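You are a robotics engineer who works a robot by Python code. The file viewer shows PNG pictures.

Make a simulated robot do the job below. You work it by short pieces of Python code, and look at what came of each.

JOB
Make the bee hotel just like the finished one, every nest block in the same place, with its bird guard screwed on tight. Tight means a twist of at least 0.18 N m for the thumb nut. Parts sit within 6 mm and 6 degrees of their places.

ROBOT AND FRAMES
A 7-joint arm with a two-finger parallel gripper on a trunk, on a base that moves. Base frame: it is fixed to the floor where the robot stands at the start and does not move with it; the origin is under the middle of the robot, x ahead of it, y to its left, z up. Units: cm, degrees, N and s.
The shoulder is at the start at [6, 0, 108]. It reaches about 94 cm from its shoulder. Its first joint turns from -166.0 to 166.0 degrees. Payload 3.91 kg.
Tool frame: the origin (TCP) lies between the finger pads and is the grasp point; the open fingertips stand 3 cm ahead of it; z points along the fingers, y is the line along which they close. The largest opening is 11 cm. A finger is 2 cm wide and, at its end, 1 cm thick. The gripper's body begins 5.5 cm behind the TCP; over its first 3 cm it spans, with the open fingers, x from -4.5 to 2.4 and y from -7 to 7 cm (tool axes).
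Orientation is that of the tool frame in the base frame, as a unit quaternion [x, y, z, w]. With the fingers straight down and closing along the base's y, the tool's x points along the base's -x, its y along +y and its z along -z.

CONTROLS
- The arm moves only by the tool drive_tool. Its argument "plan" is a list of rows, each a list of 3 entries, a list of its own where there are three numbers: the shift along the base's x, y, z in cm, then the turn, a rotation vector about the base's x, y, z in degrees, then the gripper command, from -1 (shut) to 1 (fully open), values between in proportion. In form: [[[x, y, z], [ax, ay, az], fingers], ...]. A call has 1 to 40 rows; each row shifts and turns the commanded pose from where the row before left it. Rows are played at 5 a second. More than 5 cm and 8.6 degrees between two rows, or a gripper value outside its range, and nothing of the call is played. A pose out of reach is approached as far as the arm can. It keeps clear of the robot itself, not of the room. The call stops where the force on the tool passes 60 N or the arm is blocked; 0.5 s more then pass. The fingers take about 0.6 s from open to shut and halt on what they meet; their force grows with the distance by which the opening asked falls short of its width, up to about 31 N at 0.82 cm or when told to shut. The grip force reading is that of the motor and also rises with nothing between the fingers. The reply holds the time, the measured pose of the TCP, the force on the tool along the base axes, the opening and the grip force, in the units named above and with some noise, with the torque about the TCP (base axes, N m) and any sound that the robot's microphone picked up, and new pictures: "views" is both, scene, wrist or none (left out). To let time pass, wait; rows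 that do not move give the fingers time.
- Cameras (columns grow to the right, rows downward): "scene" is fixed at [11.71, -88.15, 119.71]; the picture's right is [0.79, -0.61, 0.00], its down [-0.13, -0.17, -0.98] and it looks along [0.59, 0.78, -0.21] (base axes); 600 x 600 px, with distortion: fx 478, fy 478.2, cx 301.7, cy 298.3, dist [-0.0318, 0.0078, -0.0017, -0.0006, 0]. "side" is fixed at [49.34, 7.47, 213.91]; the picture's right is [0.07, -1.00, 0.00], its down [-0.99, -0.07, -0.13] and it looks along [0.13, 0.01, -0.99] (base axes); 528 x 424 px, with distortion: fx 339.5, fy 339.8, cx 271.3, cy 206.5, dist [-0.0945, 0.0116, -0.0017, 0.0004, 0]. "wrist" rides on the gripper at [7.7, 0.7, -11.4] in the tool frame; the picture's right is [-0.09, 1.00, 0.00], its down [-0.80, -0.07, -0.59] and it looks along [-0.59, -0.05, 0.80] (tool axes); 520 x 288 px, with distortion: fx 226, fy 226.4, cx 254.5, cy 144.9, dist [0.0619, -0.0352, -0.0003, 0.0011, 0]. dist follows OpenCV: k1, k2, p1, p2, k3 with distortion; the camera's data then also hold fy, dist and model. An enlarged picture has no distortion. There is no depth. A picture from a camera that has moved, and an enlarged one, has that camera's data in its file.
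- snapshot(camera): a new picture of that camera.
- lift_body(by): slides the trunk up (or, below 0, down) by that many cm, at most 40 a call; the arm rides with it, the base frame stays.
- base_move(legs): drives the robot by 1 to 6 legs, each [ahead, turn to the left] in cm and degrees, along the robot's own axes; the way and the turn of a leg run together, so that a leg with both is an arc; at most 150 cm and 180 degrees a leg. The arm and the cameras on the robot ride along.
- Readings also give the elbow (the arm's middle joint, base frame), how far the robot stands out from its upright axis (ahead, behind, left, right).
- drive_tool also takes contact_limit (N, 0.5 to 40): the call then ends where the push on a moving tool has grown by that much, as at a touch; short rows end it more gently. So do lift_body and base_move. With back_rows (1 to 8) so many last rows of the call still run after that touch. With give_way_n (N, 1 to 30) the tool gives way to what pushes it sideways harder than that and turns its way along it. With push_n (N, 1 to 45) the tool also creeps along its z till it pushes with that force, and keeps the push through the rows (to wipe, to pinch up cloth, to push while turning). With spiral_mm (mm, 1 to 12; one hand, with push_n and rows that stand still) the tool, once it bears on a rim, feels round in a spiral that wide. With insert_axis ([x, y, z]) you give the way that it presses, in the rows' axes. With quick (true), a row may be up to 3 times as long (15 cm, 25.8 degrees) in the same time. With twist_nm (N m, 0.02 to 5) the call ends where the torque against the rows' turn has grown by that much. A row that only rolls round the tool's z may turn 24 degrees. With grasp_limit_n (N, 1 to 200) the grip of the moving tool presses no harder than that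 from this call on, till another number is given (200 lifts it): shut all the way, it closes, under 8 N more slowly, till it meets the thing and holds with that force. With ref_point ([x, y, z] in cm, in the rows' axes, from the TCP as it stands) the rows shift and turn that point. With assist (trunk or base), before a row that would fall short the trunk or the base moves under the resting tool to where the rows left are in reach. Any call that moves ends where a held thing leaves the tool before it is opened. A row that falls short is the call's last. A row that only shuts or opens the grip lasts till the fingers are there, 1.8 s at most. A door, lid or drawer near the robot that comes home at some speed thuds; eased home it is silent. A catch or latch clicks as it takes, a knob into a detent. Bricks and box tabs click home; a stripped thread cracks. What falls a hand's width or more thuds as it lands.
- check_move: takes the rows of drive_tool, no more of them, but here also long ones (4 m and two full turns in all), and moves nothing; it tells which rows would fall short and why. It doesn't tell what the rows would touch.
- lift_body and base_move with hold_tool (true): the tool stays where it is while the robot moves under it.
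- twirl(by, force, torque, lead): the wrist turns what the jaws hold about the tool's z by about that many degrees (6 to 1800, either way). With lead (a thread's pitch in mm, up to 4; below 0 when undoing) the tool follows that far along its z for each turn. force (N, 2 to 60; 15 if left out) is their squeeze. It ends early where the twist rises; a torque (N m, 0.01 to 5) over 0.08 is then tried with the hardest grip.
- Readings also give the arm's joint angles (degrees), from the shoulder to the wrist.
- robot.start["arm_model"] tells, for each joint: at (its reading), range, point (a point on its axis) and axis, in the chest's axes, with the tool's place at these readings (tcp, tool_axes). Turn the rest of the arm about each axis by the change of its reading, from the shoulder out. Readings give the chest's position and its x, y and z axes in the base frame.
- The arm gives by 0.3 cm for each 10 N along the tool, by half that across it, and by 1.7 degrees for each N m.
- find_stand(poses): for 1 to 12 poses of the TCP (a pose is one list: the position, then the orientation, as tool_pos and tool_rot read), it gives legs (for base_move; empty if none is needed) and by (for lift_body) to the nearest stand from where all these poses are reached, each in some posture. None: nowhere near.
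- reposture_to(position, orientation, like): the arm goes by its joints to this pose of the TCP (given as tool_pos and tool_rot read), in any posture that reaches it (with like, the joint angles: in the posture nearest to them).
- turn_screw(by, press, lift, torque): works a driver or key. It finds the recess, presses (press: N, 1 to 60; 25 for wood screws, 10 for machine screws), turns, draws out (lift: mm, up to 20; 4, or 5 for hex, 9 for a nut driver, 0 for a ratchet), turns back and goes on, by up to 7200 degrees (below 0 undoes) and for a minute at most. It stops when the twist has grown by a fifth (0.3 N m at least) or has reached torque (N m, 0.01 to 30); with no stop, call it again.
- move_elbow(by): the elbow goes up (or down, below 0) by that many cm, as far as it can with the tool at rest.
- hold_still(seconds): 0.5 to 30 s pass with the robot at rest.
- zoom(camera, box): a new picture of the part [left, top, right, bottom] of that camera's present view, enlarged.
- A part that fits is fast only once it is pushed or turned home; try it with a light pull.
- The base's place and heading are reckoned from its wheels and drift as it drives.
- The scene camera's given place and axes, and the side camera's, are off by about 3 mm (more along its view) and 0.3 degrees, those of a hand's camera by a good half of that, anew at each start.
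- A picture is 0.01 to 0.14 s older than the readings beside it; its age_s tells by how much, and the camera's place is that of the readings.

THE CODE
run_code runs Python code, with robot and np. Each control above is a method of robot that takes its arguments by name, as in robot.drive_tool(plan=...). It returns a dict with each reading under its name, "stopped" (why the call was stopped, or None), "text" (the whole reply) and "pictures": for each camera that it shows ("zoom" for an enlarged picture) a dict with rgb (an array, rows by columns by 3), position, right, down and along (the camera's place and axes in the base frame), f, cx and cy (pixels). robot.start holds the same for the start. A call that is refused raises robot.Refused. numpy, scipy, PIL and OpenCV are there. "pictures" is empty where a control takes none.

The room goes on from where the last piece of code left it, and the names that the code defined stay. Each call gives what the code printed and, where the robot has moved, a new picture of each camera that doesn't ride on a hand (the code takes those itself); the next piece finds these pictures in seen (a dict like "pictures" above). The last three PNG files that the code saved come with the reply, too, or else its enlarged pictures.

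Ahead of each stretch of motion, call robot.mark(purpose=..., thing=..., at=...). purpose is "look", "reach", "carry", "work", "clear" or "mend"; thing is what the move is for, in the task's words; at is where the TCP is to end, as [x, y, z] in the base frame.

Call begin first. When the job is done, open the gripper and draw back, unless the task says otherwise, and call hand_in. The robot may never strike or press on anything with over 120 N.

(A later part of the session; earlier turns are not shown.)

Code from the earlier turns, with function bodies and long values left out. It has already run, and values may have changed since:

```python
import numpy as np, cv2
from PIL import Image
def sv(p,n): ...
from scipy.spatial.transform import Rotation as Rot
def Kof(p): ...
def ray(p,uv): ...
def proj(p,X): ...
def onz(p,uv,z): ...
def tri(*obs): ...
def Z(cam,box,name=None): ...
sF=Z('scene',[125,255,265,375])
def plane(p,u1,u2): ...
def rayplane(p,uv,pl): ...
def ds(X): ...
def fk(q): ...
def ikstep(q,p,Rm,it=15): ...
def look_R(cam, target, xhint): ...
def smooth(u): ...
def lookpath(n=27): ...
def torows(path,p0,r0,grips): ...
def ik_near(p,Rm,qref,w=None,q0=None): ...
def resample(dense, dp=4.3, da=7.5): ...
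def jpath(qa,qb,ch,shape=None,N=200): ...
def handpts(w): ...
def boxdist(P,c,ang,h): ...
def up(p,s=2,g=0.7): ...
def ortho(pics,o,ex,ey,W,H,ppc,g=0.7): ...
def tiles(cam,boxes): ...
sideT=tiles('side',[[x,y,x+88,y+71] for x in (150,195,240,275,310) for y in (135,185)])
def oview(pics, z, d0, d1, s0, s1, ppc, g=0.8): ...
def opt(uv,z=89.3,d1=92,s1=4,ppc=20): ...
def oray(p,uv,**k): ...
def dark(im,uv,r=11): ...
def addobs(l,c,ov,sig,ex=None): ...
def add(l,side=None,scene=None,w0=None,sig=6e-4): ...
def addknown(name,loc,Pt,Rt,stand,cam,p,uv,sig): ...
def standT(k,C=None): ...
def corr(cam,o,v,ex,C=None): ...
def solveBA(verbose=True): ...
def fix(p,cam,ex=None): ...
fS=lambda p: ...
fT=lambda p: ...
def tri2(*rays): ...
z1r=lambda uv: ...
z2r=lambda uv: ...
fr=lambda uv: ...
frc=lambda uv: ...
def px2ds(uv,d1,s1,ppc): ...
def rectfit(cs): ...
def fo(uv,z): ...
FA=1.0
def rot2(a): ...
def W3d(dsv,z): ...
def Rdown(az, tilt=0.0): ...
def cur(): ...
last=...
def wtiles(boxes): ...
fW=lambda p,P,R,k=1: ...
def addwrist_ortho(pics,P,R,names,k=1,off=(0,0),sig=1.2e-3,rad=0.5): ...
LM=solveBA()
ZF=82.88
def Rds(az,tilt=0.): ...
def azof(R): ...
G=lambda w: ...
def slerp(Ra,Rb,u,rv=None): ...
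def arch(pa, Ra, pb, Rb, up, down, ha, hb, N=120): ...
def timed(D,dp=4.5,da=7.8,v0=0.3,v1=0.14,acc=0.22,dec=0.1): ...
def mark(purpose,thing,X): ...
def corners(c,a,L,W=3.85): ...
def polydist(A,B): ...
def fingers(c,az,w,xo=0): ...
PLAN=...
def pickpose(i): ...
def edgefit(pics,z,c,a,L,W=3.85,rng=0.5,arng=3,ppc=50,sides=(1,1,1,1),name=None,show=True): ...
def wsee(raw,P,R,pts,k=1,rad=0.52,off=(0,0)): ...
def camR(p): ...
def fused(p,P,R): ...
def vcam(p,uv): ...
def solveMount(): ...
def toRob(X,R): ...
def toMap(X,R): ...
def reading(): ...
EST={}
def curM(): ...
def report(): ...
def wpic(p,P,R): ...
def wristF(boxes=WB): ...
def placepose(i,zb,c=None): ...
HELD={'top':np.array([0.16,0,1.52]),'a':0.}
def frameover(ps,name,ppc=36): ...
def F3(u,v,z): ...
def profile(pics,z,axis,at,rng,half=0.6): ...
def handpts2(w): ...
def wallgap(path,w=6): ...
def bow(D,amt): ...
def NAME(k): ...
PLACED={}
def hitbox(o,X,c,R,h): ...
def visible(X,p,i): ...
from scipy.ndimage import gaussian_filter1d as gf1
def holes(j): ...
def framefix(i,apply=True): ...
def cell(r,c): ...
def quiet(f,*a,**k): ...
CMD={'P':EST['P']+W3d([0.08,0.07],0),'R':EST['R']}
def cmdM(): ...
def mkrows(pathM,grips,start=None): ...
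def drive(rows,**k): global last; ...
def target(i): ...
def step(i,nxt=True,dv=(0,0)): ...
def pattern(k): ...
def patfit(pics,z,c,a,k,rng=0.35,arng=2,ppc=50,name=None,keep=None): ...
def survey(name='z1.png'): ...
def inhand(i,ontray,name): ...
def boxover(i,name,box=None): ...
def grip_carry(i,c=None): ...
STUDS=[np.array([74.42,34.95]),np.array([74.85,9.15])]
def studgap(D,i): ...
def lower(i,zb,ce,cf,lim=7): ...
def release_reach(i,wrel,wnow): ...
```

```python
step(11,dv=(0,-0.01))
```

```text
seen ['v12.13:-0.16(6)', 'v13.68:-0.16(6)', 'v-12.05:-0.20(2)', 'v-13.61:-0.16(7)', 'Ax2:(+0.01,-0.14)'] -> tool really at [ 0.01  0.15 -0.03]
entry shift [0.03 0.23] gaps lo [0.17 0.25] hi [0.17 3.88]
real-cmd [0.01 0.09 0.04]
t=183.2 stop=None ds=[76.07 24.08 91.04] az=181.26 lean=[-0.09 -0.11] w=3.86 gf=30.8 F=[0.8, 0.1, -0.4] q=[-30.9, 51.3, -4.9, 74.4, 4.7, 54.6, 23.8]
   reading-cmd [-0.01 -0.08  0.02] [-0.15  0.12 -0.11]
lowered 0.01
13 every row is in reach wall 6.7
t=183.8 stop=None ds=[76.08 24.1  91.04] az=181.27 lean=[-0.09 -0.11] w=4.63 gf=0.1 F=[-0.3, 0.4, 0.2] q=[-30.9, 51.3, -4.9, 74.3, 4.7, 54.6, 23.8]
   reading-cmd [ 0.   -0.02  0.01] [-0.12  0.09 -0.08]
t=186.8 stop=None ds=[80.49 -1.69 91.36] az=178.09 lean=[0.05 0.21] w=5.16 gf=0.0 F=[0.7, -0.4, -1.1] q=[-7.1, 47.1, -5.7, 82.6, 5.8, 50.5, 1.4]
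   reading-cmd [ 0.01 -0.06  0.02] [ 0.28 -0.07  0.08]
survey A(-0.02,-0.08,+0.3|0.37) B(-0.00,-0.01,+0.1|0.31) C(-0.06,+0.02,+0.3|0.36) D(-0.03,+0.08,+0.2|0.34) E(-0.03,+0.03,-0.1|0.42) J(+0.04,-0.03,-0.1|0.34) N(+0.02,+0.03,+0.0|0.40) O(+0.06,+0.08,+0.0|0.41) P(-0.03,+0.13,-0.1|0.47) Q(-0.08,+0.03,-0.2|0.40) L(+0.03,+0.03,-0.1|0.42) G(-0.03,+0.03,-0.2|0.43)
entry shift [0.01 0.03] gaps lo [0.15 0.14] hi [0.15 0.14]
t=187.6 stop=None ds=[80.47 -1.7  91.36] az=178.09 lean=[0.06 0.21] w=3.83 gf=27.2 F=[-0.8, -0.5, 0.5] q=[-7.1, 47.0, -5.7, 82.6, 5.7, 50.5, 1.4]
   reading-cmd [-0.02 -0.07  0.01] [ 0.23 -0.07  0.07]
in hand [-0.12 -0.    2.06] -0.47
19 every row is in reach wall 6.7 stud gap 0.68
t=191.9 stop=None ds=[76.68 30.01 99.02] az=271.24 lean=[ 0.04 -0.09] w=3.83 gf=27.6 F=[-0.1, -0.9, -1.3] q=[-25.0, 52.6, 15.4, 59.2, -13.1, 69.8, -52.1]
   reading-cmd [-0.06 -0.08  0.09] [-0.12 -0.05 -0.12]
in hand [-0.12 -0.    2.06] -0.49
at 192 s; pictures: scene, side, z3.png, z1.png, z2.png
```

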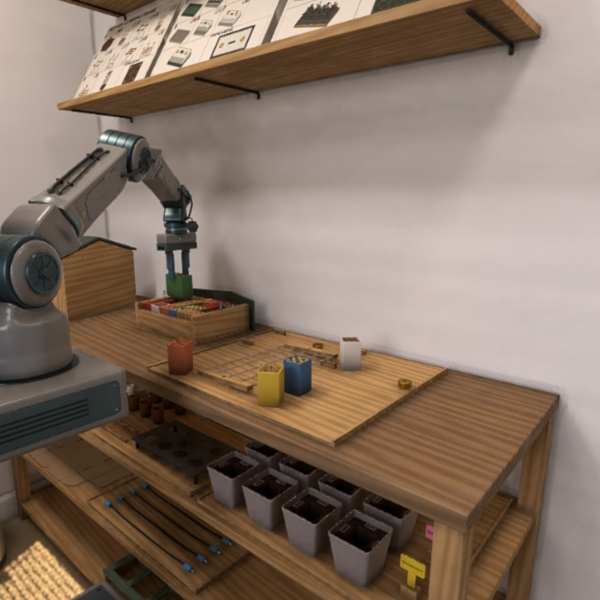

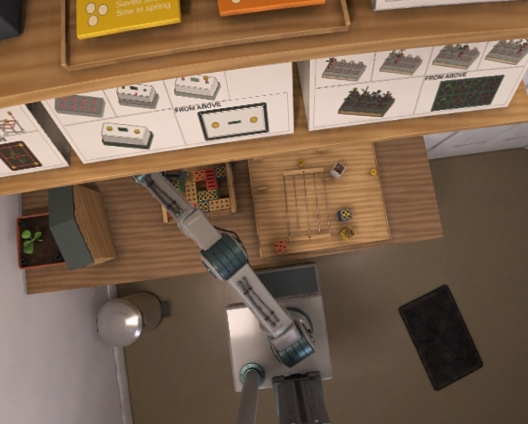

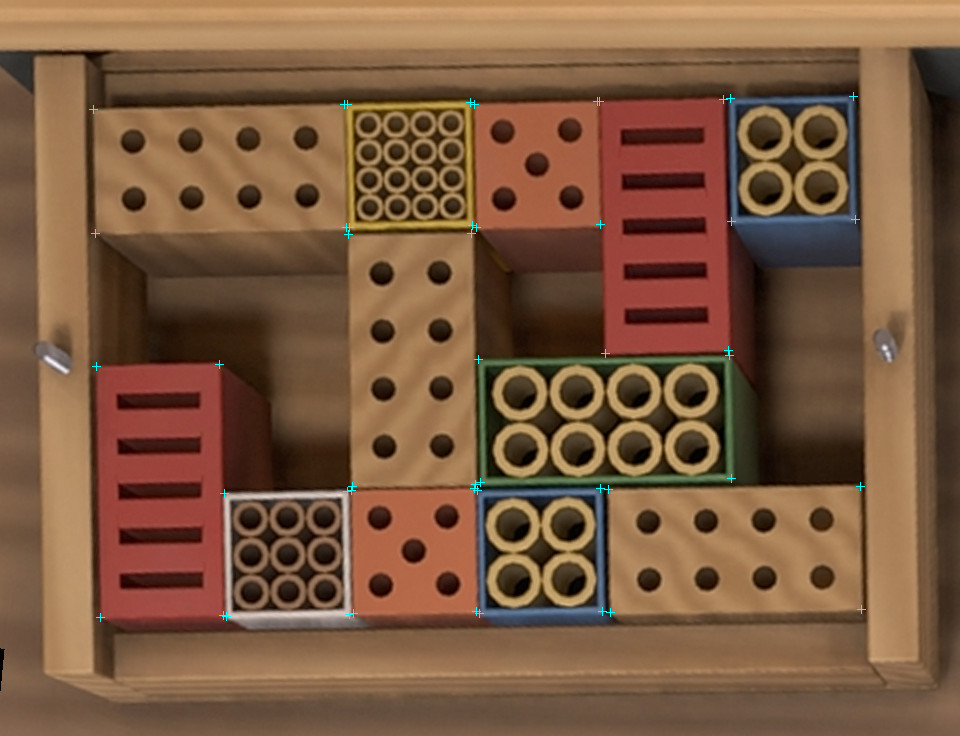

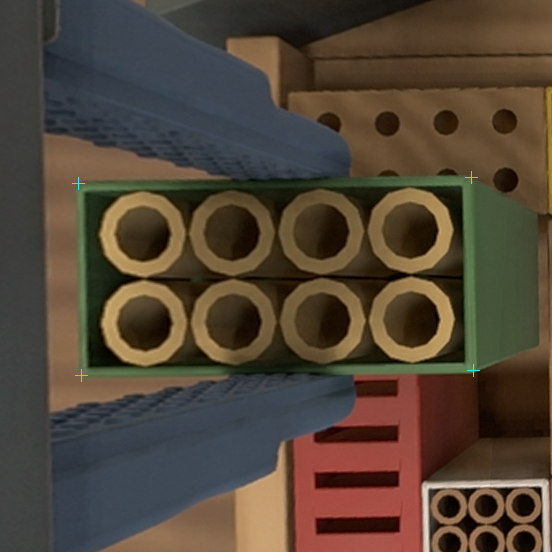

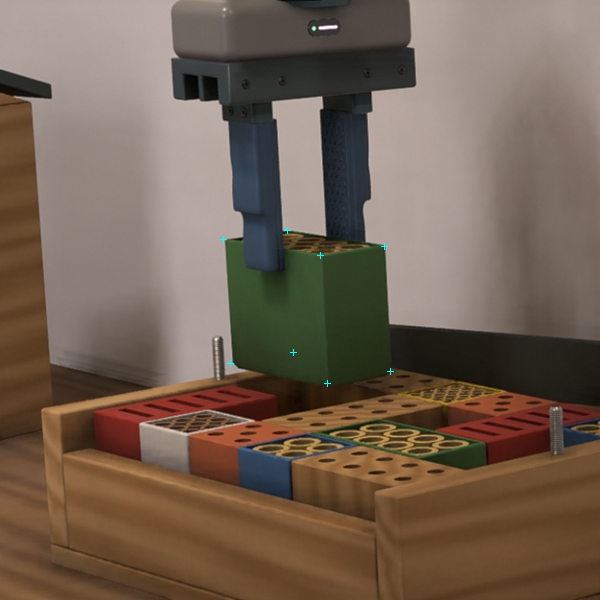

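```python
def step(i,nxt=True,dv=(0,0),gain=0.6):
    nm,k,az,rc,paz,gw,dep,tl,xo=PLAN[i];x=framefix(i,False);ce,cf=target(i);cf=cf+rot2(FA)@np.array(dv)
    real=EST['P']+W3d(rot2(FA)@x[:2],x[2]);print('real-cmd',ds(real-CMD['P']));CMD['P']=CMD['P']+gain*(real-CMD['P'])
    zb=ZF+0.03 if dep>1.2 else ZF+(3-HELD['top'][2])+0.15
    if not lower(i,zb,ce,cf): return False
    if nxt:
        release_reach(i+1,gw+0.6,None);PLACED[i]=None;survey('z3.png')
        grip_carry(i+1,target(i+1)[0])
    return True
step(12)
```

```text
seen ['v12.13:-0.09(6)', 'v13.68:-0.10(3)', 'u-9.63:-0.07(5)', 'u9.67:-0.01(3)', 'Ax2:(-0.06,-0.06)', 'Ox1:(-0.05,-0.07)', 'Gx4:(-0.06,-0.06)'] -> tool really at [0.05 0.07 0.  ]
entry shift [0.01 0.03] gaps lo [0.15 0.14] hi [0.15 0.14]
real-cmd [0.02 0.03 0.05]
t=195.0 stop=None ds=[76.69 30.13 92.61] az=271.18 lean=[-0.02 -0.07] w=3.83 gf=27.5 F=[-0.9, -0.3, -1.6] q=[-25.2, 56.6, 14.7, 62.1, -13.9, 62.9, -51.4]
   reading-cmd [-0.04  0.12 -0.04] [-0.09  0.03 -0.2 ]
lowered -0.02
22 every row is in reach wall 9.3
t=195.6 stop=None ds=[76.69 30.15 92.61] az=271.17 lean=[-0.   -0.06] w=4.43 gf=0.1 F=[-0.6, 0.5, 1.2] q=[-25.2, 56.6, 14.7, 62.2, -13.9, 62.8, -51.4]
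   reading-cmd [-0.03  0.12 -0.03] [-0.06 -0.   -0.17]
t=200.5 stop=None ds=[ 58.85 -32.16  91.32] az=182.91 lean=[-0.26 -0.  ] w=5.12 gf=0.0 F=[0.3, -0.8, 0.1] q=[27.1, 32.6, -9.9, 112.7, 8.8, 35.7, -45.7]
   reading-cmd [ 0.07 -0.15 -0.05] [-0.01  0.34  0.04]
survey A(+0.02,-0.07,+0.0|0.35) B(-0.00,-0.01,+0.0|0.30) C(-0.06,+0.02,+0.3|0.35) D(-0.03,+0.08,+0.2|0.34) E(-0.03,+0.04,-0.1|0.42) J(+0.04,-0.03,-0.1|0.33) N(+0.02,+0.04,+0.0|0.39) O(+0.06,+0.08,+0.1|0.41) P(-0.03,+0.13,-0.0|0.47) Q(-0.08,+0.03,-0.2|0.41) L(+0.03,+0.03,-0.1|0.42) G(-0.03,+0.04,-0.2|0.42) F(+0.04,+0.07,-0.2|0.37)
entry shift [0.01 0.01] gaps lo [0.18 0.1 ] hi [0.18 0.1 ]
t=201.1 stop=None ds=[ 58.84 -32.19  91.35] az=182.88 lean=[-0.27 -0.01] w=3.84 gf=28.0 F=[0.6, 0.3, 0.6] q=[27.1, 32.5, -9.9, 112.6, 8.8, 35.8, -45.7]
   reading-cmd [ 0.03 -0.16  0.01] [-0.02  0.3  -0.01]
in hand [-0.12 -0.01  2.05] 0.69
21 every row is in reach wall 13.3 stud gap 4.23
t=205.8 stop=None ds=[72.78 27.94 98.86] az=270.56 lean=[-0.01 -0.02] w=3.84 gf=27.1 F=[-0.1, -0.2, -0.4] q=[-23.4, 44.9, 15.7, 74.3, -12.4, 62.4, -50.2]
   reading-cmd [ 0.07 -0.03 -0.14] [-0.03  0.01  0.06]
in hand [-0.14  0.01  2.05] 0.31
at 206 s; pictures: scene, side, z3.png, z1.png, z2.png
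```

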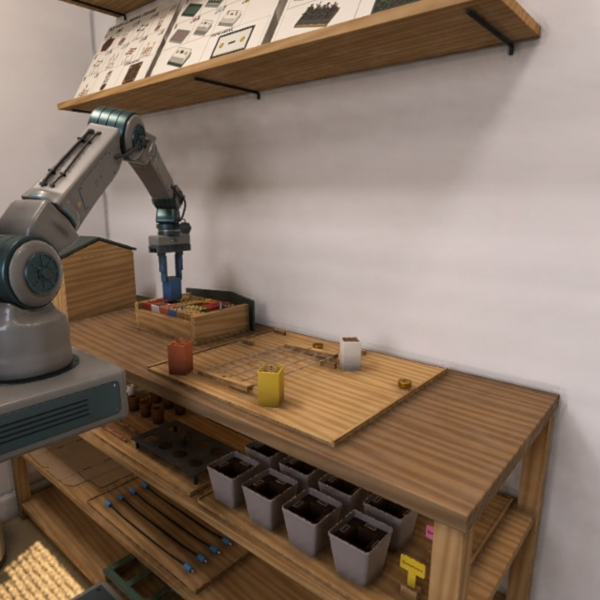

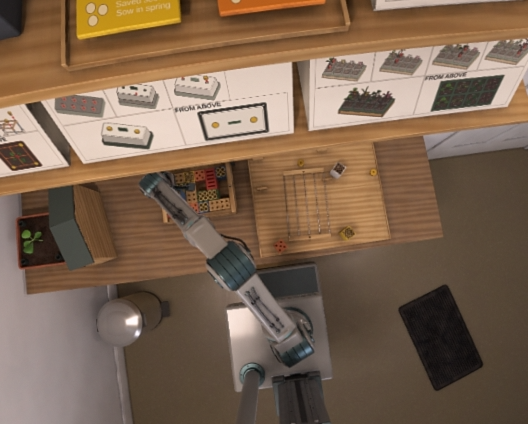

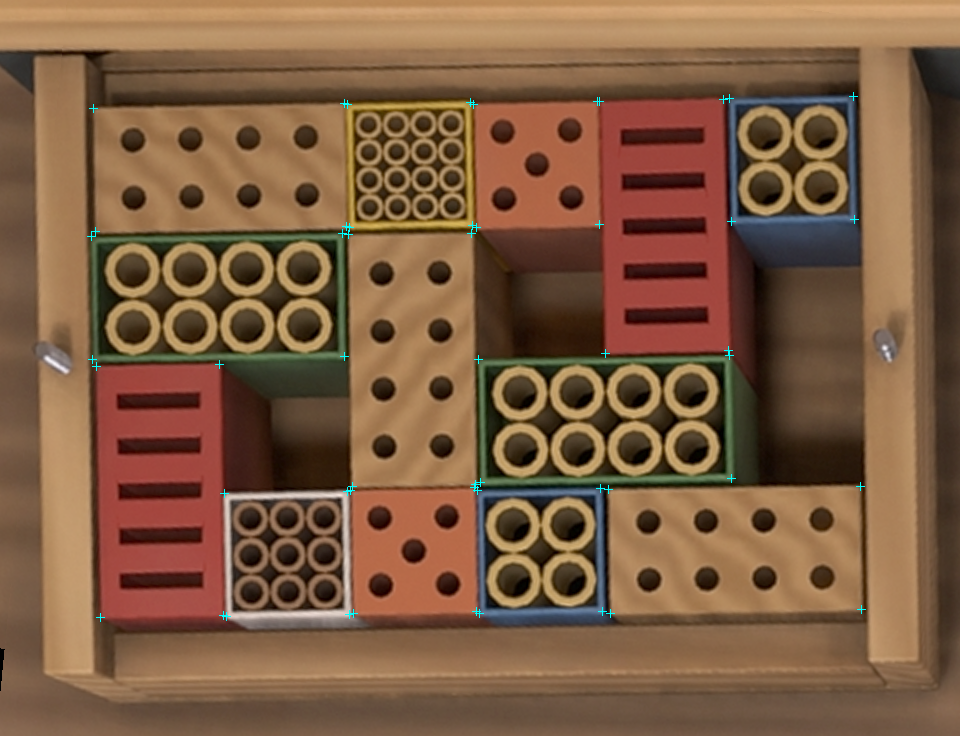

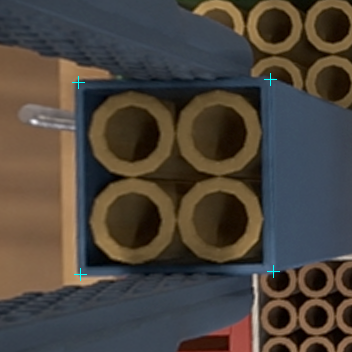

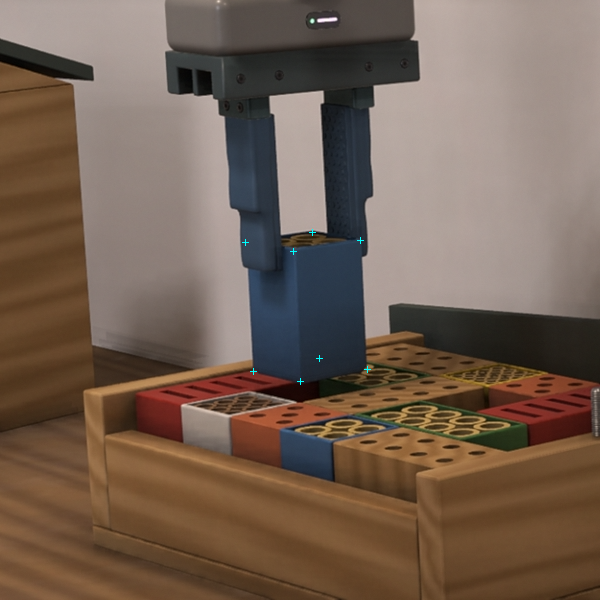

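```python
HELD['top'][0]-=0.035;HELD['a']=0.25
step(13)
```

```text
seen ['v12.13:-0.06(4)', 'u-9.63:+0.00(6)', 'u9.67:+0.05(2)', 'Ax6:(-0.01,-0.01)', 'Ox5:(-0.00,-0.01)', 'Gx8:(-0.01,+0.00)'] -> tool really at [0.   0.01 0.  ]
entry shift [0.01 0.01] gaps lo [0.18 0.1 ] hi [0.18 0.1 ]
real-cmd [ 0.04 -0.   -0.07]
t=208.9 stop=None ds=[72.7  27.87 92.68] az=270.58 lean=[-0.02  0.05] w=3.84 gf=27.1 F=[0.4, 0.9, -0.2] q=[-23.7, 49.3, 14.9, 77.0, -13.5, 55.5, -49.3]
   reading-cmd [-0.05 -0.05  0.07] [ 0.07  0.03 -0.22]
lowered 0.05
21 every row is in reach wall 9.8
t=209.5 stop=None ds=[72.74 27.87 92.67] az=270.79 lean=[-0.03  0.07] w=4.42 gf=0.1 F=[-0.6, 0.6, -0.1] q=[-23.7, 49.3, 14.9, 77.1, -13.6, 55.4, -49.5]
   reading-cmd [ 0.03 -0.04  0.04] [0.08 0.03 0.09]
t=214.1 stop=None ds=[ 76.23 -32.26  91.33] az=226.67 lean=[-0.02  0.25] w=5.12 gf=0.0 F=[-0.7, -0.6, 0.4] q=[26.9, 49.6, 1.6, 77.1, -1.1, 53.5, -72.1]
   reading-cmd [-0.04 -0.02 -0.04] [0.34 0.02 0.3 ]
survey A(+0.02,-0.07,+0.0|0.36) B(-0.00,-0.01,+0.0|0.31) C(-0.06,+0.02,+0.3|0.35) D(-0.03,+0.08,+0.2|0.34) E(-0.03,+0.04,-0.1|0.42) J(+0.04,-0.03,-0.1|0.33) N(+0.01,+0.04,-0.1|0.39) O(+0.03,+0.10,+0.7|0.41) P(-0.03,+0.13,-0.1|0.47) Q(-0.08,+0.03,-0.2|0.41) L(+0.03,+0.03,-0.1|0.42) G(-0.03,+0.03,-0.1|0.42) F(+0.04,+0.07,-0.2|0.37) K(-0.06,-0.02,+0.0|0.44)
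entry shift [-0.    0.06] gaps lo [0.13 0.11] hi [0.13 0.11]
t=214.8 stop=None ds=[ 76.22 -32.33  91.36] az=226.65 lean=[-0.    0.27] w=3.82 gf=24.9 F=[-0.4, 0.2, 0.2] q=[27.0, 49.6, 1.6, 77.1, -1.1, 53.4, -72.2]
   reading-cmd [-0.05 -0.12  0.02] [ 0.3 -0.   0.2]
in hand [-0.15  0.01  2.06] -0.44
19 every row is in reach wall 9.0 stud gap 1.33
t=219.0 stop=None ds=[76.79 20.02 98.98] az=271.18 lean=[ 0.01 -0.02] w=3.82 gf=25.1 F=[0.4, 0.6, 0.7] q=[-15.0, 44.5, 15.9, 74.9, -12.6, 62.2, -58.8]
   reading-cmd [-0.14 -0.05  0.03] [-0.02 -0.02 -0.16]
in hand [-0.16  0.01  2.06] -0.35
at 219 s; pictures: scene, side, z3.png, z1.png, z2.png
```

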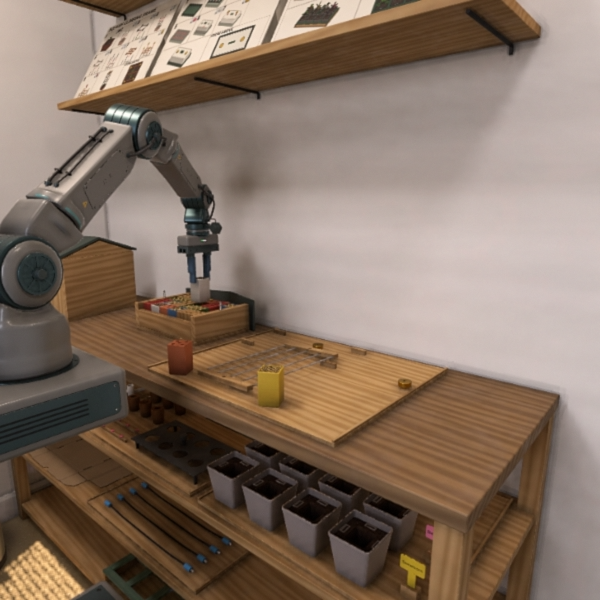

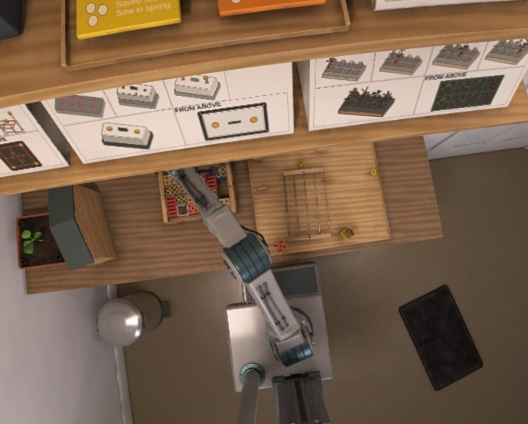

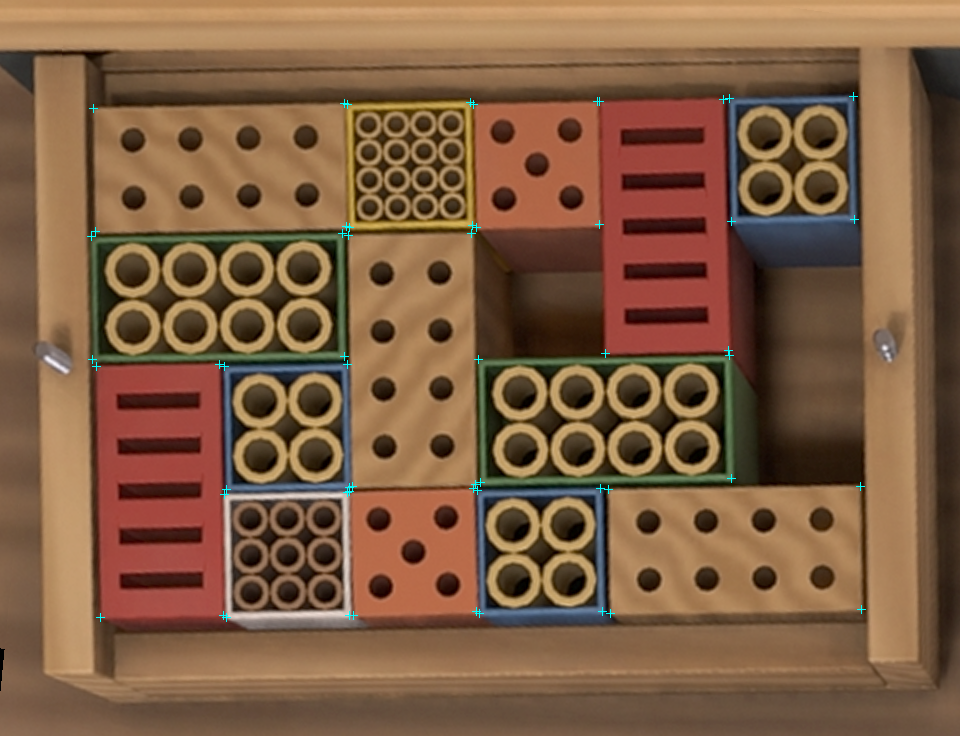

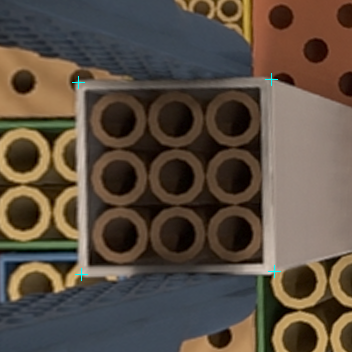

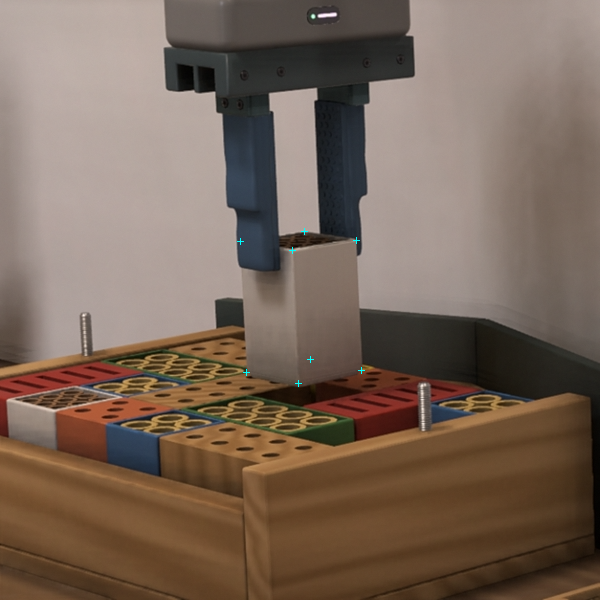

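```python
def grip_carry(i,c=None):
    nm,k,az,rc,paz,gw,dep,tl,xo=PLAN[i]
    drive([[[0,0,0],[0,0,0],G(gw-0.75)]]);assert abs(last['grip_width']-gw)<0.3
    h,da=inhand(i,True,None);assert abs(h[1])<0.25
    HELD['top']=np.array([h[0],0,h[2]]);HELD['a']=float(np.clip(0.7*da,-1,1))
    Pc,Rc=cmdM();Pp,Rp=placepose(i,90.3,c)
    D=arch(Pc,Rc,Pp,Rp,6.5,1.8,7,6.5);path=timed(D);rows=mkrows(path,G(gw-0.75))
    ck=robot.check_move(plan=rows)['text'];wg=wallgap(path,gw);print(len(rows),ck,'wall',wg,'stud gap',studgap(D,i));assert ck.startswith('every') and wg>1.2 and studgap(D,i)>0.55
    mark('carry',NAME(k),placepose(i,ZF,c)[0]);drive(rows);assert last['stopped'] is None and abs(last['grip_width']-gw)<0.3
    h2,da=inhand(i,False,'z1.png');HELD['top'][0]=h2[0];boxover(i,'z2.png')
step(14)
```

```text
seen ['u-9.63:-0.03(4)', 'u9.67:-0.01(4)', 'Cx2:(-0.03,-0.05)', 'Ox4:(-0.01,-0.06)', 'Qx2:(+0.00,-0.04)'] -> tool really at [0.02 0.04 0.02]
entry shift [-0.    0.06] gaps lo [0.13 0.11] hi [0.13 0.11]
real-cmd [-0.05  0.01  0.04]
t=222.0 stop=None ds=[76.89 20.03 92.66] az=271.11 lean=[-0.02  0.05] w=3.82 gf=24.2 F=[-1.1, 0.6, 0.9] q=[-15.4, 49.3, 15.0, 77.1, -13.8, 55.3, -58.0]
   reading-cmd [ 0.01 -0.03  0.05] [ 0.07  0.02 -0.25]
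lowered 0.03
16 every row is in reach wall 9.2
t=222.6 stop=None ds=[76.85 19.99 92.7 ] az=271.12 lean=[-0.    0.03] w=4.4 gf=0.0 F=[-0.4, -0.5, -0.2] q=[-15.4, 49.2, 15.0, 77.3, -13.8, 55.2, -57.9]
   reading-cmd [-0.05 -0.08  0.09] [ 0.03 -0.   -0.19]
t=226.3 stop=None ds=[50.6  -6.3  91.39] az=209.00 lean=[0.04 0.17] w=5.14 gf=0.1 F=[-0.7, -0.4, 0.8] q=[2.7, 16.2, 0.7, 143.6, 0.2, 20.1, -31.4]
   reading-cmd [ 0.08 -0.08  0.06] [ 0.22 -0.06  0.25]
survey A(+0.02,-0.07,+0.0|0.36) B(-0.00,-0.01,+0.0|0.31) C(-0.04,+0.03,-0.1|0.35) D(-0.03,+0.08,+0.2|0.34) E(-0.03,+0.04,-0.1|0.42) J(+0.04,-0.03,-0.1|0.33) N(+0.01,+0.04,-0.1|0.39) O(+0.03,+0.10,+0.7|0.41) P(-0.03,+0.13,-0.1|0.47) Q(-0.08,+0.03,-0.2|0.41) L(+0.03,+0.03,-0.1|0.42) G(-0.03,+0.03,-0.1|0.42) F(+0.04,+0.07,-0.2|0.37) K(-0.06,-0.02,+0.0|0.44) H(+0.04,+0.05,-0.2|0.38)
entry shift [-0.09  0.02] gaps lo [4.19 0.18] hi [0.25 0.18]
t=226.9 stop=None ds=[50.62 -6.28 91.36] az=208.64 lean=[0.1  0.21] w=3.87 gf=24.2 F=[-0.5, 0.4, -0.7] q=[2.5, 16.3, 0.5, 143.6, 0.3, 20.0, -31.0]
   reading-cmd [ 0.1  -0.03  0.01] [ 0.23 -0.12 -0.28]
in hand [-0.07  0.01  2.06] -0.14
16 every row is in reach wall 9.1 stud gap 0.82
t=230.5 stop=None ds=[76.92 12.1  98.92] az=271.09 lean=[ 0.17 -0.05] w=3.85 gf=30.6 F=[0.6, 0.2, -2.1] q=[-9.2, 40.2, 12.7, 82.7, -9.9, 58.0, -66.9]
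   reading-cmd [-0.03 -0.   -0.07] [-0.07 -0.23 -0.01]
in hand [-0.07  0.01  2.06] 0.0
at 230 s; pictures: scene, side, z3.png, z1.png, z2.png
```

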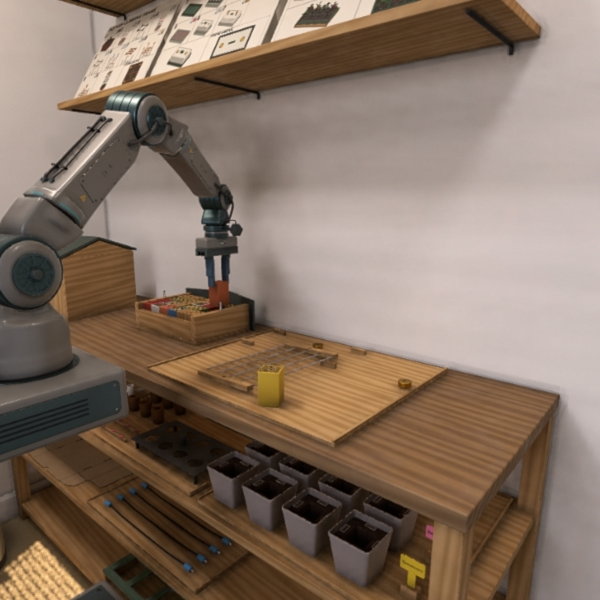

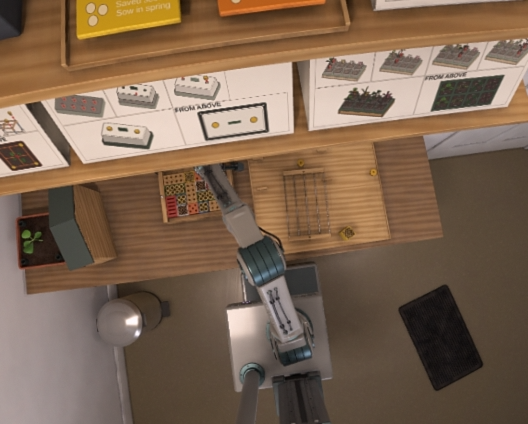

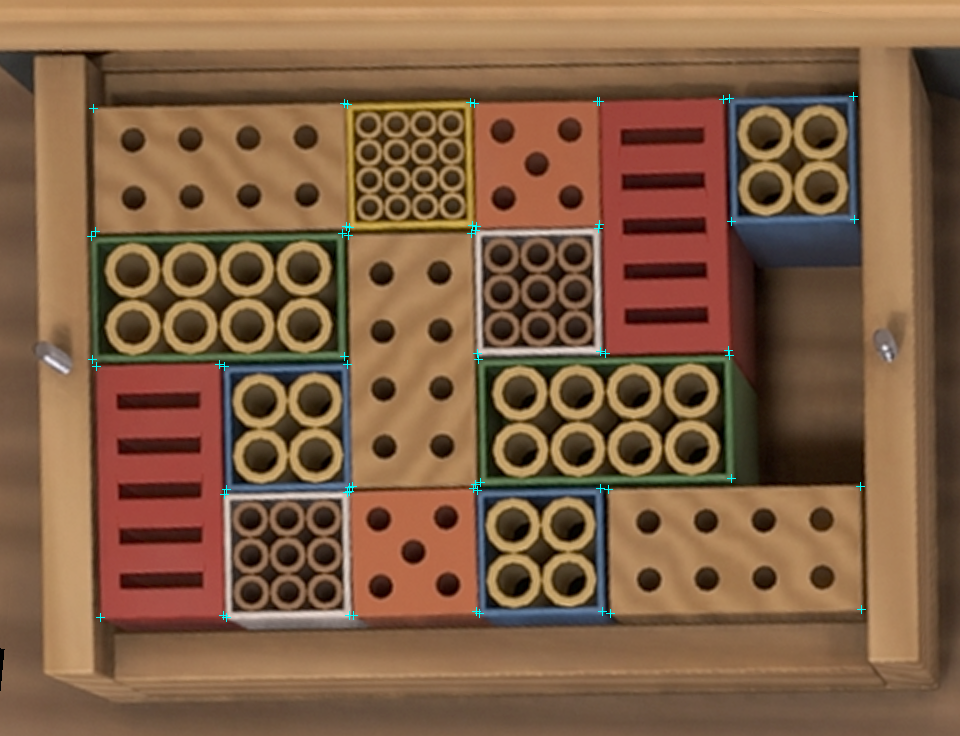

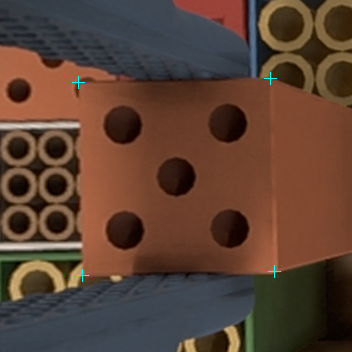

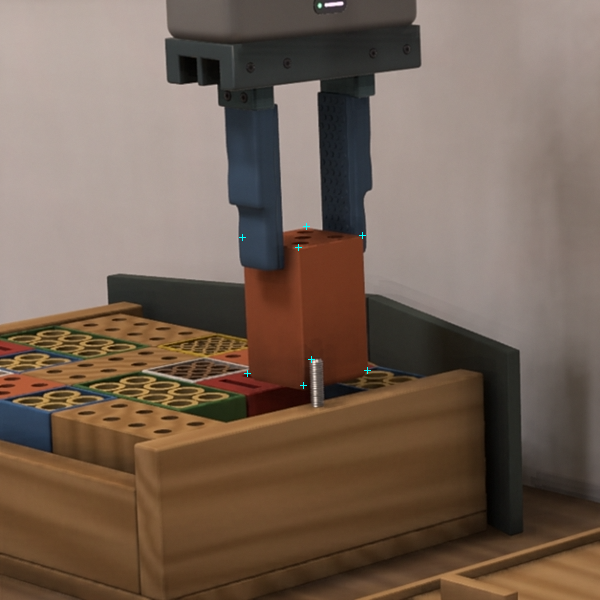

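```python
step(15,dv=(0.03,0))
```

```text
seen ['v-12.05:-0.04(8)', 'v-13.61:-0.05(3)', 'u-9.63:-0.14(3)', 'u9.67:-0.02(3)', 'Qx7:(-0.07,-0.02)'] -> tool really at [ 0.06  0.05 -0.05]
entry shift [-0.09  0.02] gaps lo [4.19 0.18] hi [0.25 0.18]
real-cmd [ 0.05  0.05 -0.09]
t=233.4 stop=None ds=[77.02 12.07 92.6 ] az=271.04 lean=[ 0.17 -0.02] w=3.85 gf=30.7 F=[-0.3, 0.1, -1.9] q=[-9.6, 45.1, 11.9, 84.9, -11.1, 50.9, -66.1]
   reading-cmd [-0.06 -0.04 -0.05] [-0.03 -0.22 -0.07]
lowered -0.03
19 every row is in reach wall 9.0
t=234.2 stop=None ds=[77.02 12.07 92.62] az=271.01 lean=[-0.06  0.14] w=4.42 gf=0.1 F=[1.0, -0.1, -0.8] q=[-9.2, 45.2, 12.2, 84.6, -10.8, 51.3, -66.4]
   reading-cmd [-0.04 -0.03 -0.01] [ 0.19  0.13 -0.09]
t=238.5 stop=None ds=[ 51.81 -31.91  91.38] az=208.88 lean=[-0.1   0.12] w=5.16 gf=0.2 F=[-0.1, -0.2, 0.6] q=[35.2, 26.5, -6.2, 123.9, 5.7, 30.0, -74.8]
   reading-cmd [-0.02 -0.13  0.05] [0.17 0.14 0.4 ]
survey A(+0.02,-0.07,+0.0|0.36) B(-0.00,-0.01,+0.0|0.30) C(-0.04,+0.03,-0.1|0.35) D(-0.03,+0.08,+0.2|0.34) E(-0.03,+0.04,-0.1|0.42) J(+0.04,-0.03,-0.1|0.33) N(+0.01,+0.04,-0.1|0.39) O(+0.03,+0.10,+0.7|0.41) P(-0.03,+0.13,-0.0|0.48) Q(-0.08,+0.03,-0.2|0.41) L(+0.03,+0.03,-0.1|0.42) G(-0.03,+0.03,-0.1|0.42) F(+0.04,+0.07,-0.2|0.37) K(-0.06,-0.02,+0.0|0.44) H(+0.04,+0.05,-0.2|0.38) I(-0.02,-0.03,+0.0|0.37)
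entry shift [-0.06  0.01] gaps lo [0.21 0.17] hi [0.21 0.17]
t=239.3 stop=None ds=[ 51.77 -31.88  91.46] az=208.51 lean=[-0.05  0.07] w=3.85 gf=24.8 F=[0.7, -0.8, 0.7] q=[35.1, 26.5, -6.4, 123.9, 5.8, 30.0, -74.4]
   reading-cmd [-0.07 -0.04  0.15] [ 0.07  0.05 -0.17]
in hand [-0.22  0.01  2.16] 0.49
19 every row is in reach wall 13.1 stud gap 0.78
t=243.5 stop=None ds=[72.91 11.88 99.07] az=270.62 lean=[ 0.08 -0.02] w=3.85 gf=25.2 F=[-1.3, 0.5, 0.4] q=[-8.0, 34.9, 14.6, 92.2, -10.4, 54.1, -64.5]
   reading-cmd [-0.06  0.04  0.02] [-0.02 -0.1  -0.05]
in hand [-0.23  0.01  2.16] 0.51
at 244 s; pictures: scene, side, z3.png, z1.png, z2.png
```

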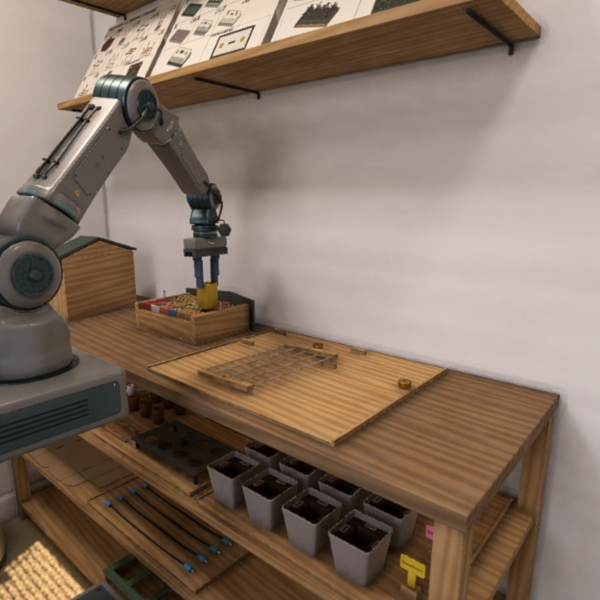

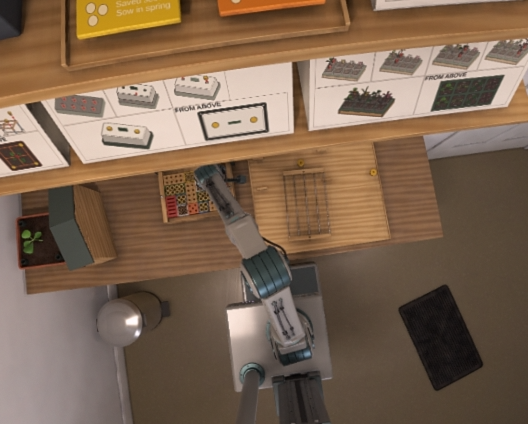

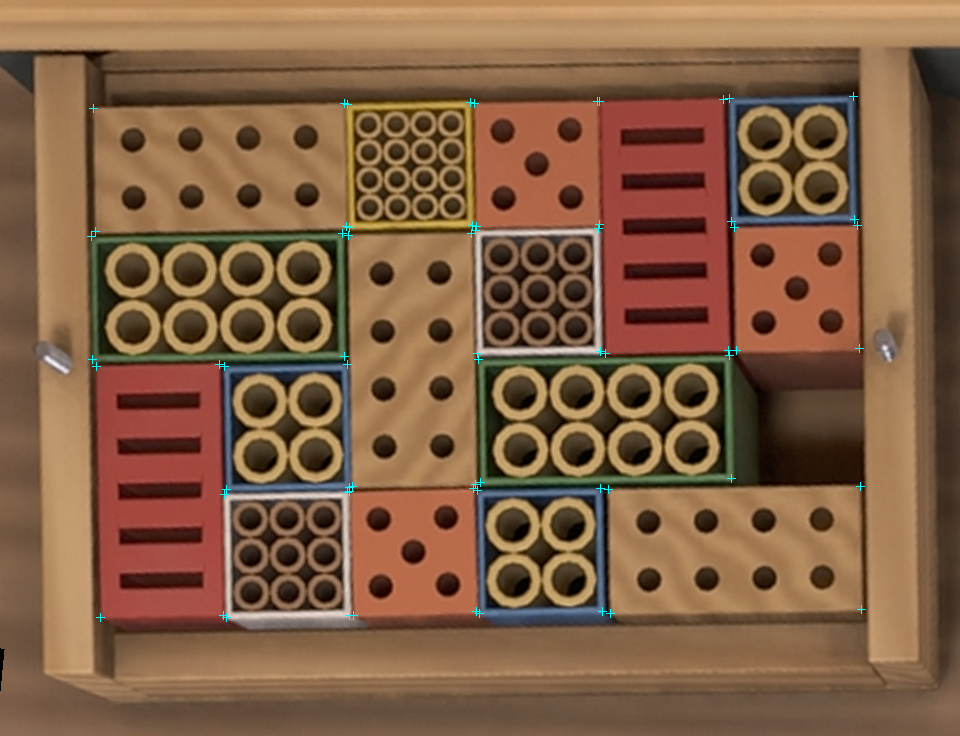

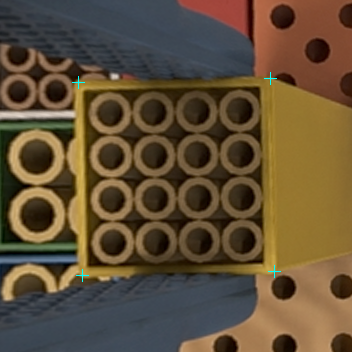

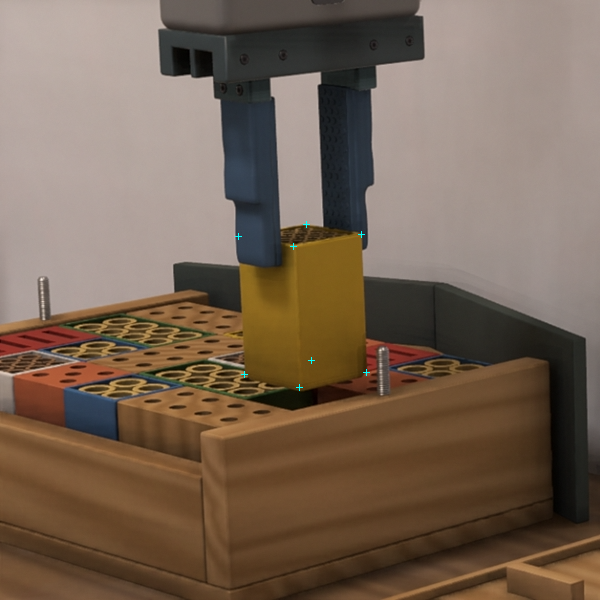

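```python
gSide=[fT(Z('side',b)) for b in([265,155,353,226],[265,180,353,251])]
gSc=[fS(Z('scene',b)) for b in([190,325,290,425],[250,305,350,405])]
GN=LM['GholeN'][0];GF=LM['GholeF'][0];gx=(GN-GF)/np.linalg.norm(GN-GF);gy=np.cross([0,0,-1.],gx);gy/=np.linalg.norm(gy)
gy=gy*np.cos(np.radians(3))-np.array([0,0,1.])*np.sin(np.radians(3));gz=np.cross(gx,gy);GC=(GN+GF)/2
print(ds(GC),ds(gx),ds(gy),np.linalg.norm(GN-GF))
for nm,pp in(('z1.png',gSide),('z2.png',gSc)):
    im=ortho(pp,GC+gz*0.5-gx*15+gy*10,-gy,gx,20,30,36).copy();Image.fromarray(im).save(nm)
    g=im[36*13:36*17].astype(float)[...,2].mean(0);g=gf1(g,2)-gf1(g,12)
    print([round(10-j/36,2) for j in range(2,718) if g[j]>g[j-1] and g[j]>=g[j+1] and g[j]>5])
ims=[]
for s_ in STUDS:
    ims.append(np.vstack([oview([fT(p) for p in sideT],91.85,s_[0]-1.5,s_[0]+1.5,s_[1]-1.5,s_[1]+1.5,120),
      ortho([fS(sF)],W3d(s_,92.4)+np.array([-0.88,0.47,0])*1.5,np.array([0.88,-0.47,0]),np.array([0,0,-1.]),3,3,120)]))
Image.fromarray(np.hstack(ims)).save('z3.png')
```

```text
[ 65.26 -18.68  84.07] [-1.    0.05  0.  ] [ 0.05  1.   -0.05] 25.730993444253997
[7.78, 3.97, -0.06, -4.06, -7.86]
[8.33, 4.56, 0.53, -3.5, -7.36]
at 244 s; pictures: z1.png, z2.png, z3.png
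```

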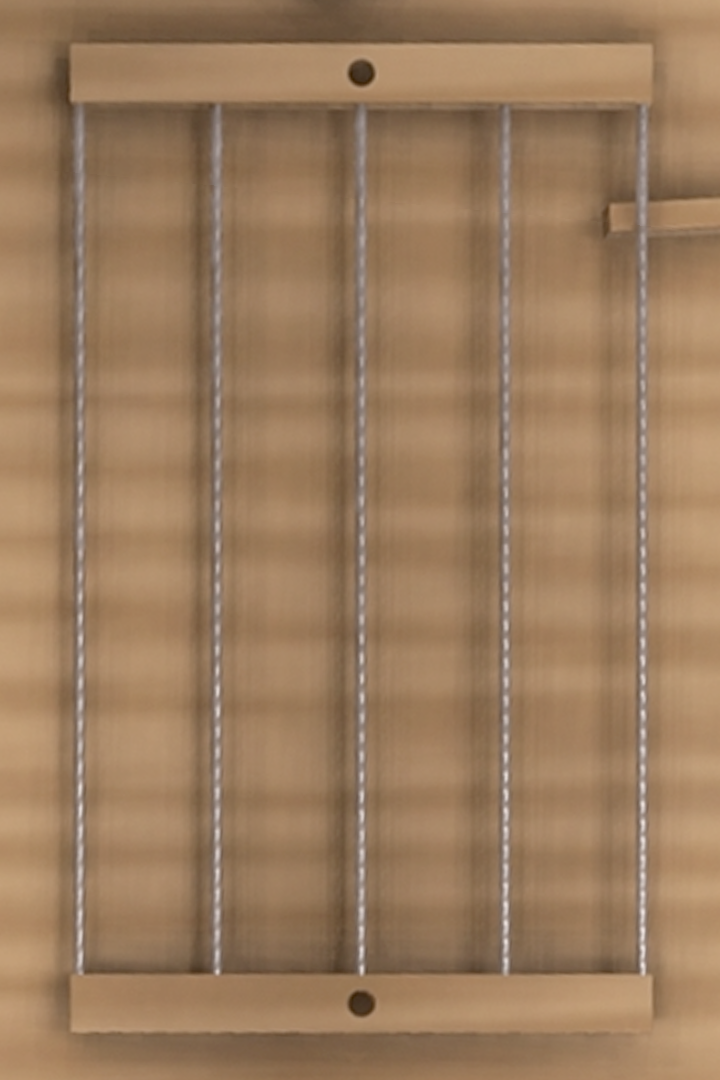

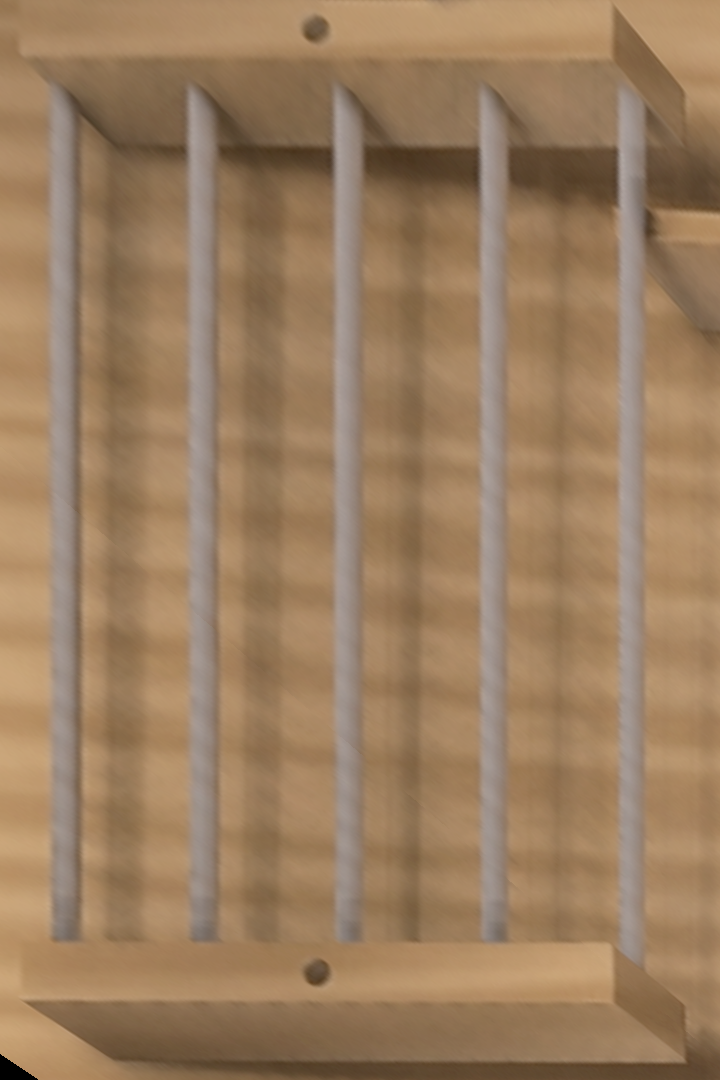

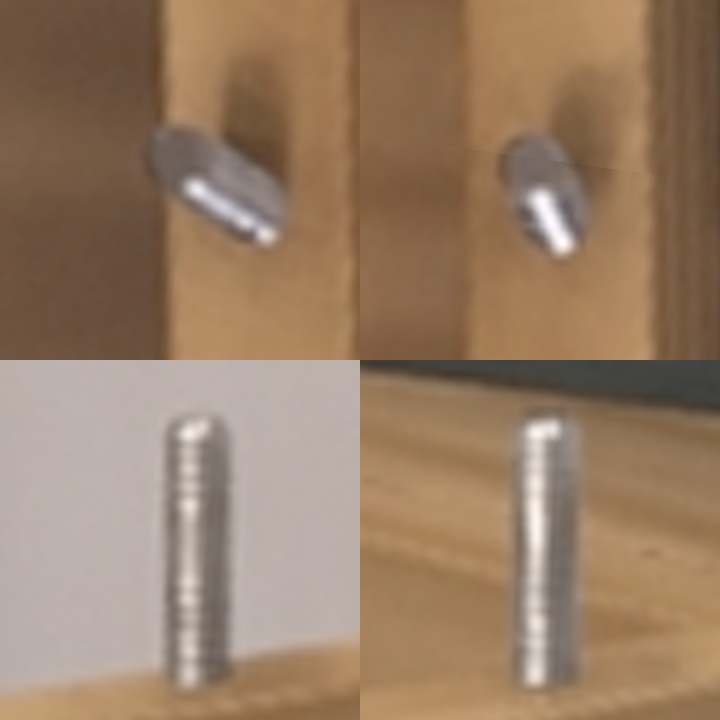

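```python
STUDS=[np.array([74.59,34.95]),np.array([74.97,9.21])]
RGd=Rot.from_matrix(np.array([gx,gy,gz]).T);PGd=GC+gz*(0.38+0.5-3)
if step(16,nxt=False):
    Pc,Rc=cmdM();D=arch(Pc,Rc,PGd+[0,0,1.8],RGd,3.0,1.5,6,9);path=timed(D)
    gr=np.interp(np.arange(len(path)),[0,2,8],[G(4.45),G(4.45),G(9.7)]);rows=mkrows(path,gr)
    ck=robot.check_move(plan=rows)['text'];print(len(rows),ck,[ds(p).round(1) for p,_ in path]);assert ck.startswith('every')
    mark('clear','yellow nest block',Pc+[0,0,4]);drive([[[0,0,0],[0,0,0],G(4.45)]])
    mark('reach','bird guard',PGd);drive(mkrows(path,gr))
    PLACED[16]=None;survey('z3.png')
    ps,raw=wristF();sv(raw[0],'z1.png');Z('scene',[135,265,275,365],'z2.png')
```

```text
seen ['v-12.05:-0.05(6)', 'v-13.61:-0.04(3)', 'u-9.63:-0.07(4)', 'u9.67:+0.02(2)', 'Qx1:(-0.01,-0.03)', 'Ix2:(-0.00,-0.03)'] -> tool really at [ 0.02  0.04 -0.04]
entry shift [-0.06  0.01] gaps lo [0.21 0.17] hi [0.21 0.17]
real-cmd [-0.01  0.06 -0.03]
t=246.5 stop=None ds=[72.97 11.78 92.67] az=270.59 lean=[ 0.13 -0.  ] w=3.85 gf=24.2 F=[-0.6, -0.3, -0.6] q=[-8.7, 40.3, 13.5, 94.5, -12.1, 46.5, -63.3]
   reading-cmd [ 0.03 -0.11  0.06] [-0.   -0.17 -0.09]
lowered 0.04
19 every row is in reach [array([73. , 11.8, 94.4]), array([72.8, 11.3, 96.9]), array([72.3,  9.3, 98. ]), array([71.7,  6.9, 98.5]), array([71.1,  4.5, 98.7]), array([70.5,  2.1, 98.7]), array([69.9, -0.4, 98.6]), array([69.3, -2.8, 98.3]), array([68.6, -5.2, 97.9]), array([68. , -7.6, 97.3]), array([67.5, -9.9, 96.7]), array([ 66.9, -12. ,  95.9]), array([ 66.5, -13.9,  95.1]), array([ 66. , -15.5,  94.1]), array([ 65.7, -16.9,  93. ]), array([ 65.4, -18. ,  91.6]), array([ 65.3, -18.5,  90. ]), array([ 65.3, -18.6,  88.8]), array([ 65.3, -18.6,  88. ])]
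t=247.1 stop=None ds=[72.96 11.78 92.67] az=270.58 lean=[ 0.14 -0.  ] w=4.39 gf=0.1 F=[0.9, 0.0, -0.2] q=[-8.7, 40.4, 13.5, 94.5, -12.1, 46.4, -63.3]
   reading-cmd [ 0.02 -0.08  0.05] [-0.01 -0.15 -0.08]
t=251.3 stop=None ds=[ 65.2  -18.62  88.  ] az=176.98 lean=[-0.16 -2.95] w=9.72 gf=0.1 F=[-0.6, -0.5, -0.4] q=[7.7, 35.9, -9.4, 114.0, 5.4, 30.0, -17.1]
   reading-cmd [-0.11 -0.08  0.01] [ 0.06 -0.05  0.16]
survey A(+0.02,-0.07,+0.0|0.35) B(-0.00,-0.01,+0.0|0.30) C(-0.04,+0.03,-0.1|0.34) D(-0.03,+0.08,+0.2|0.34) E(-0.03,+0.04,-0.1|0.41) J(+0.04,-0.03,-0.1|0.33) N(+0.01,+0.04,-0.1|0.38) O(+0.03,+0.10,+0.7|0.41) P(-0.03,+0.13,-0.0|0.47) Q(-0.08,+0.03,-0.2|0.41) L(+0.03,+0.03,-0.1|0.42) G(-0.03,+0.03,-0.1|0.42) F(+0.04,+0.07,-0.2|0.37) K(-0.06,-0.02,-0.0|0.44) H(+0.04,+0.05,-0.2|0.38) I(-0.02,-0.03,+0.0|0.36) M(-0.05,-0.09,+0.1|0.32)
at 251 s; pictures: scene, side, z3.png, z1.png, z2.png
```

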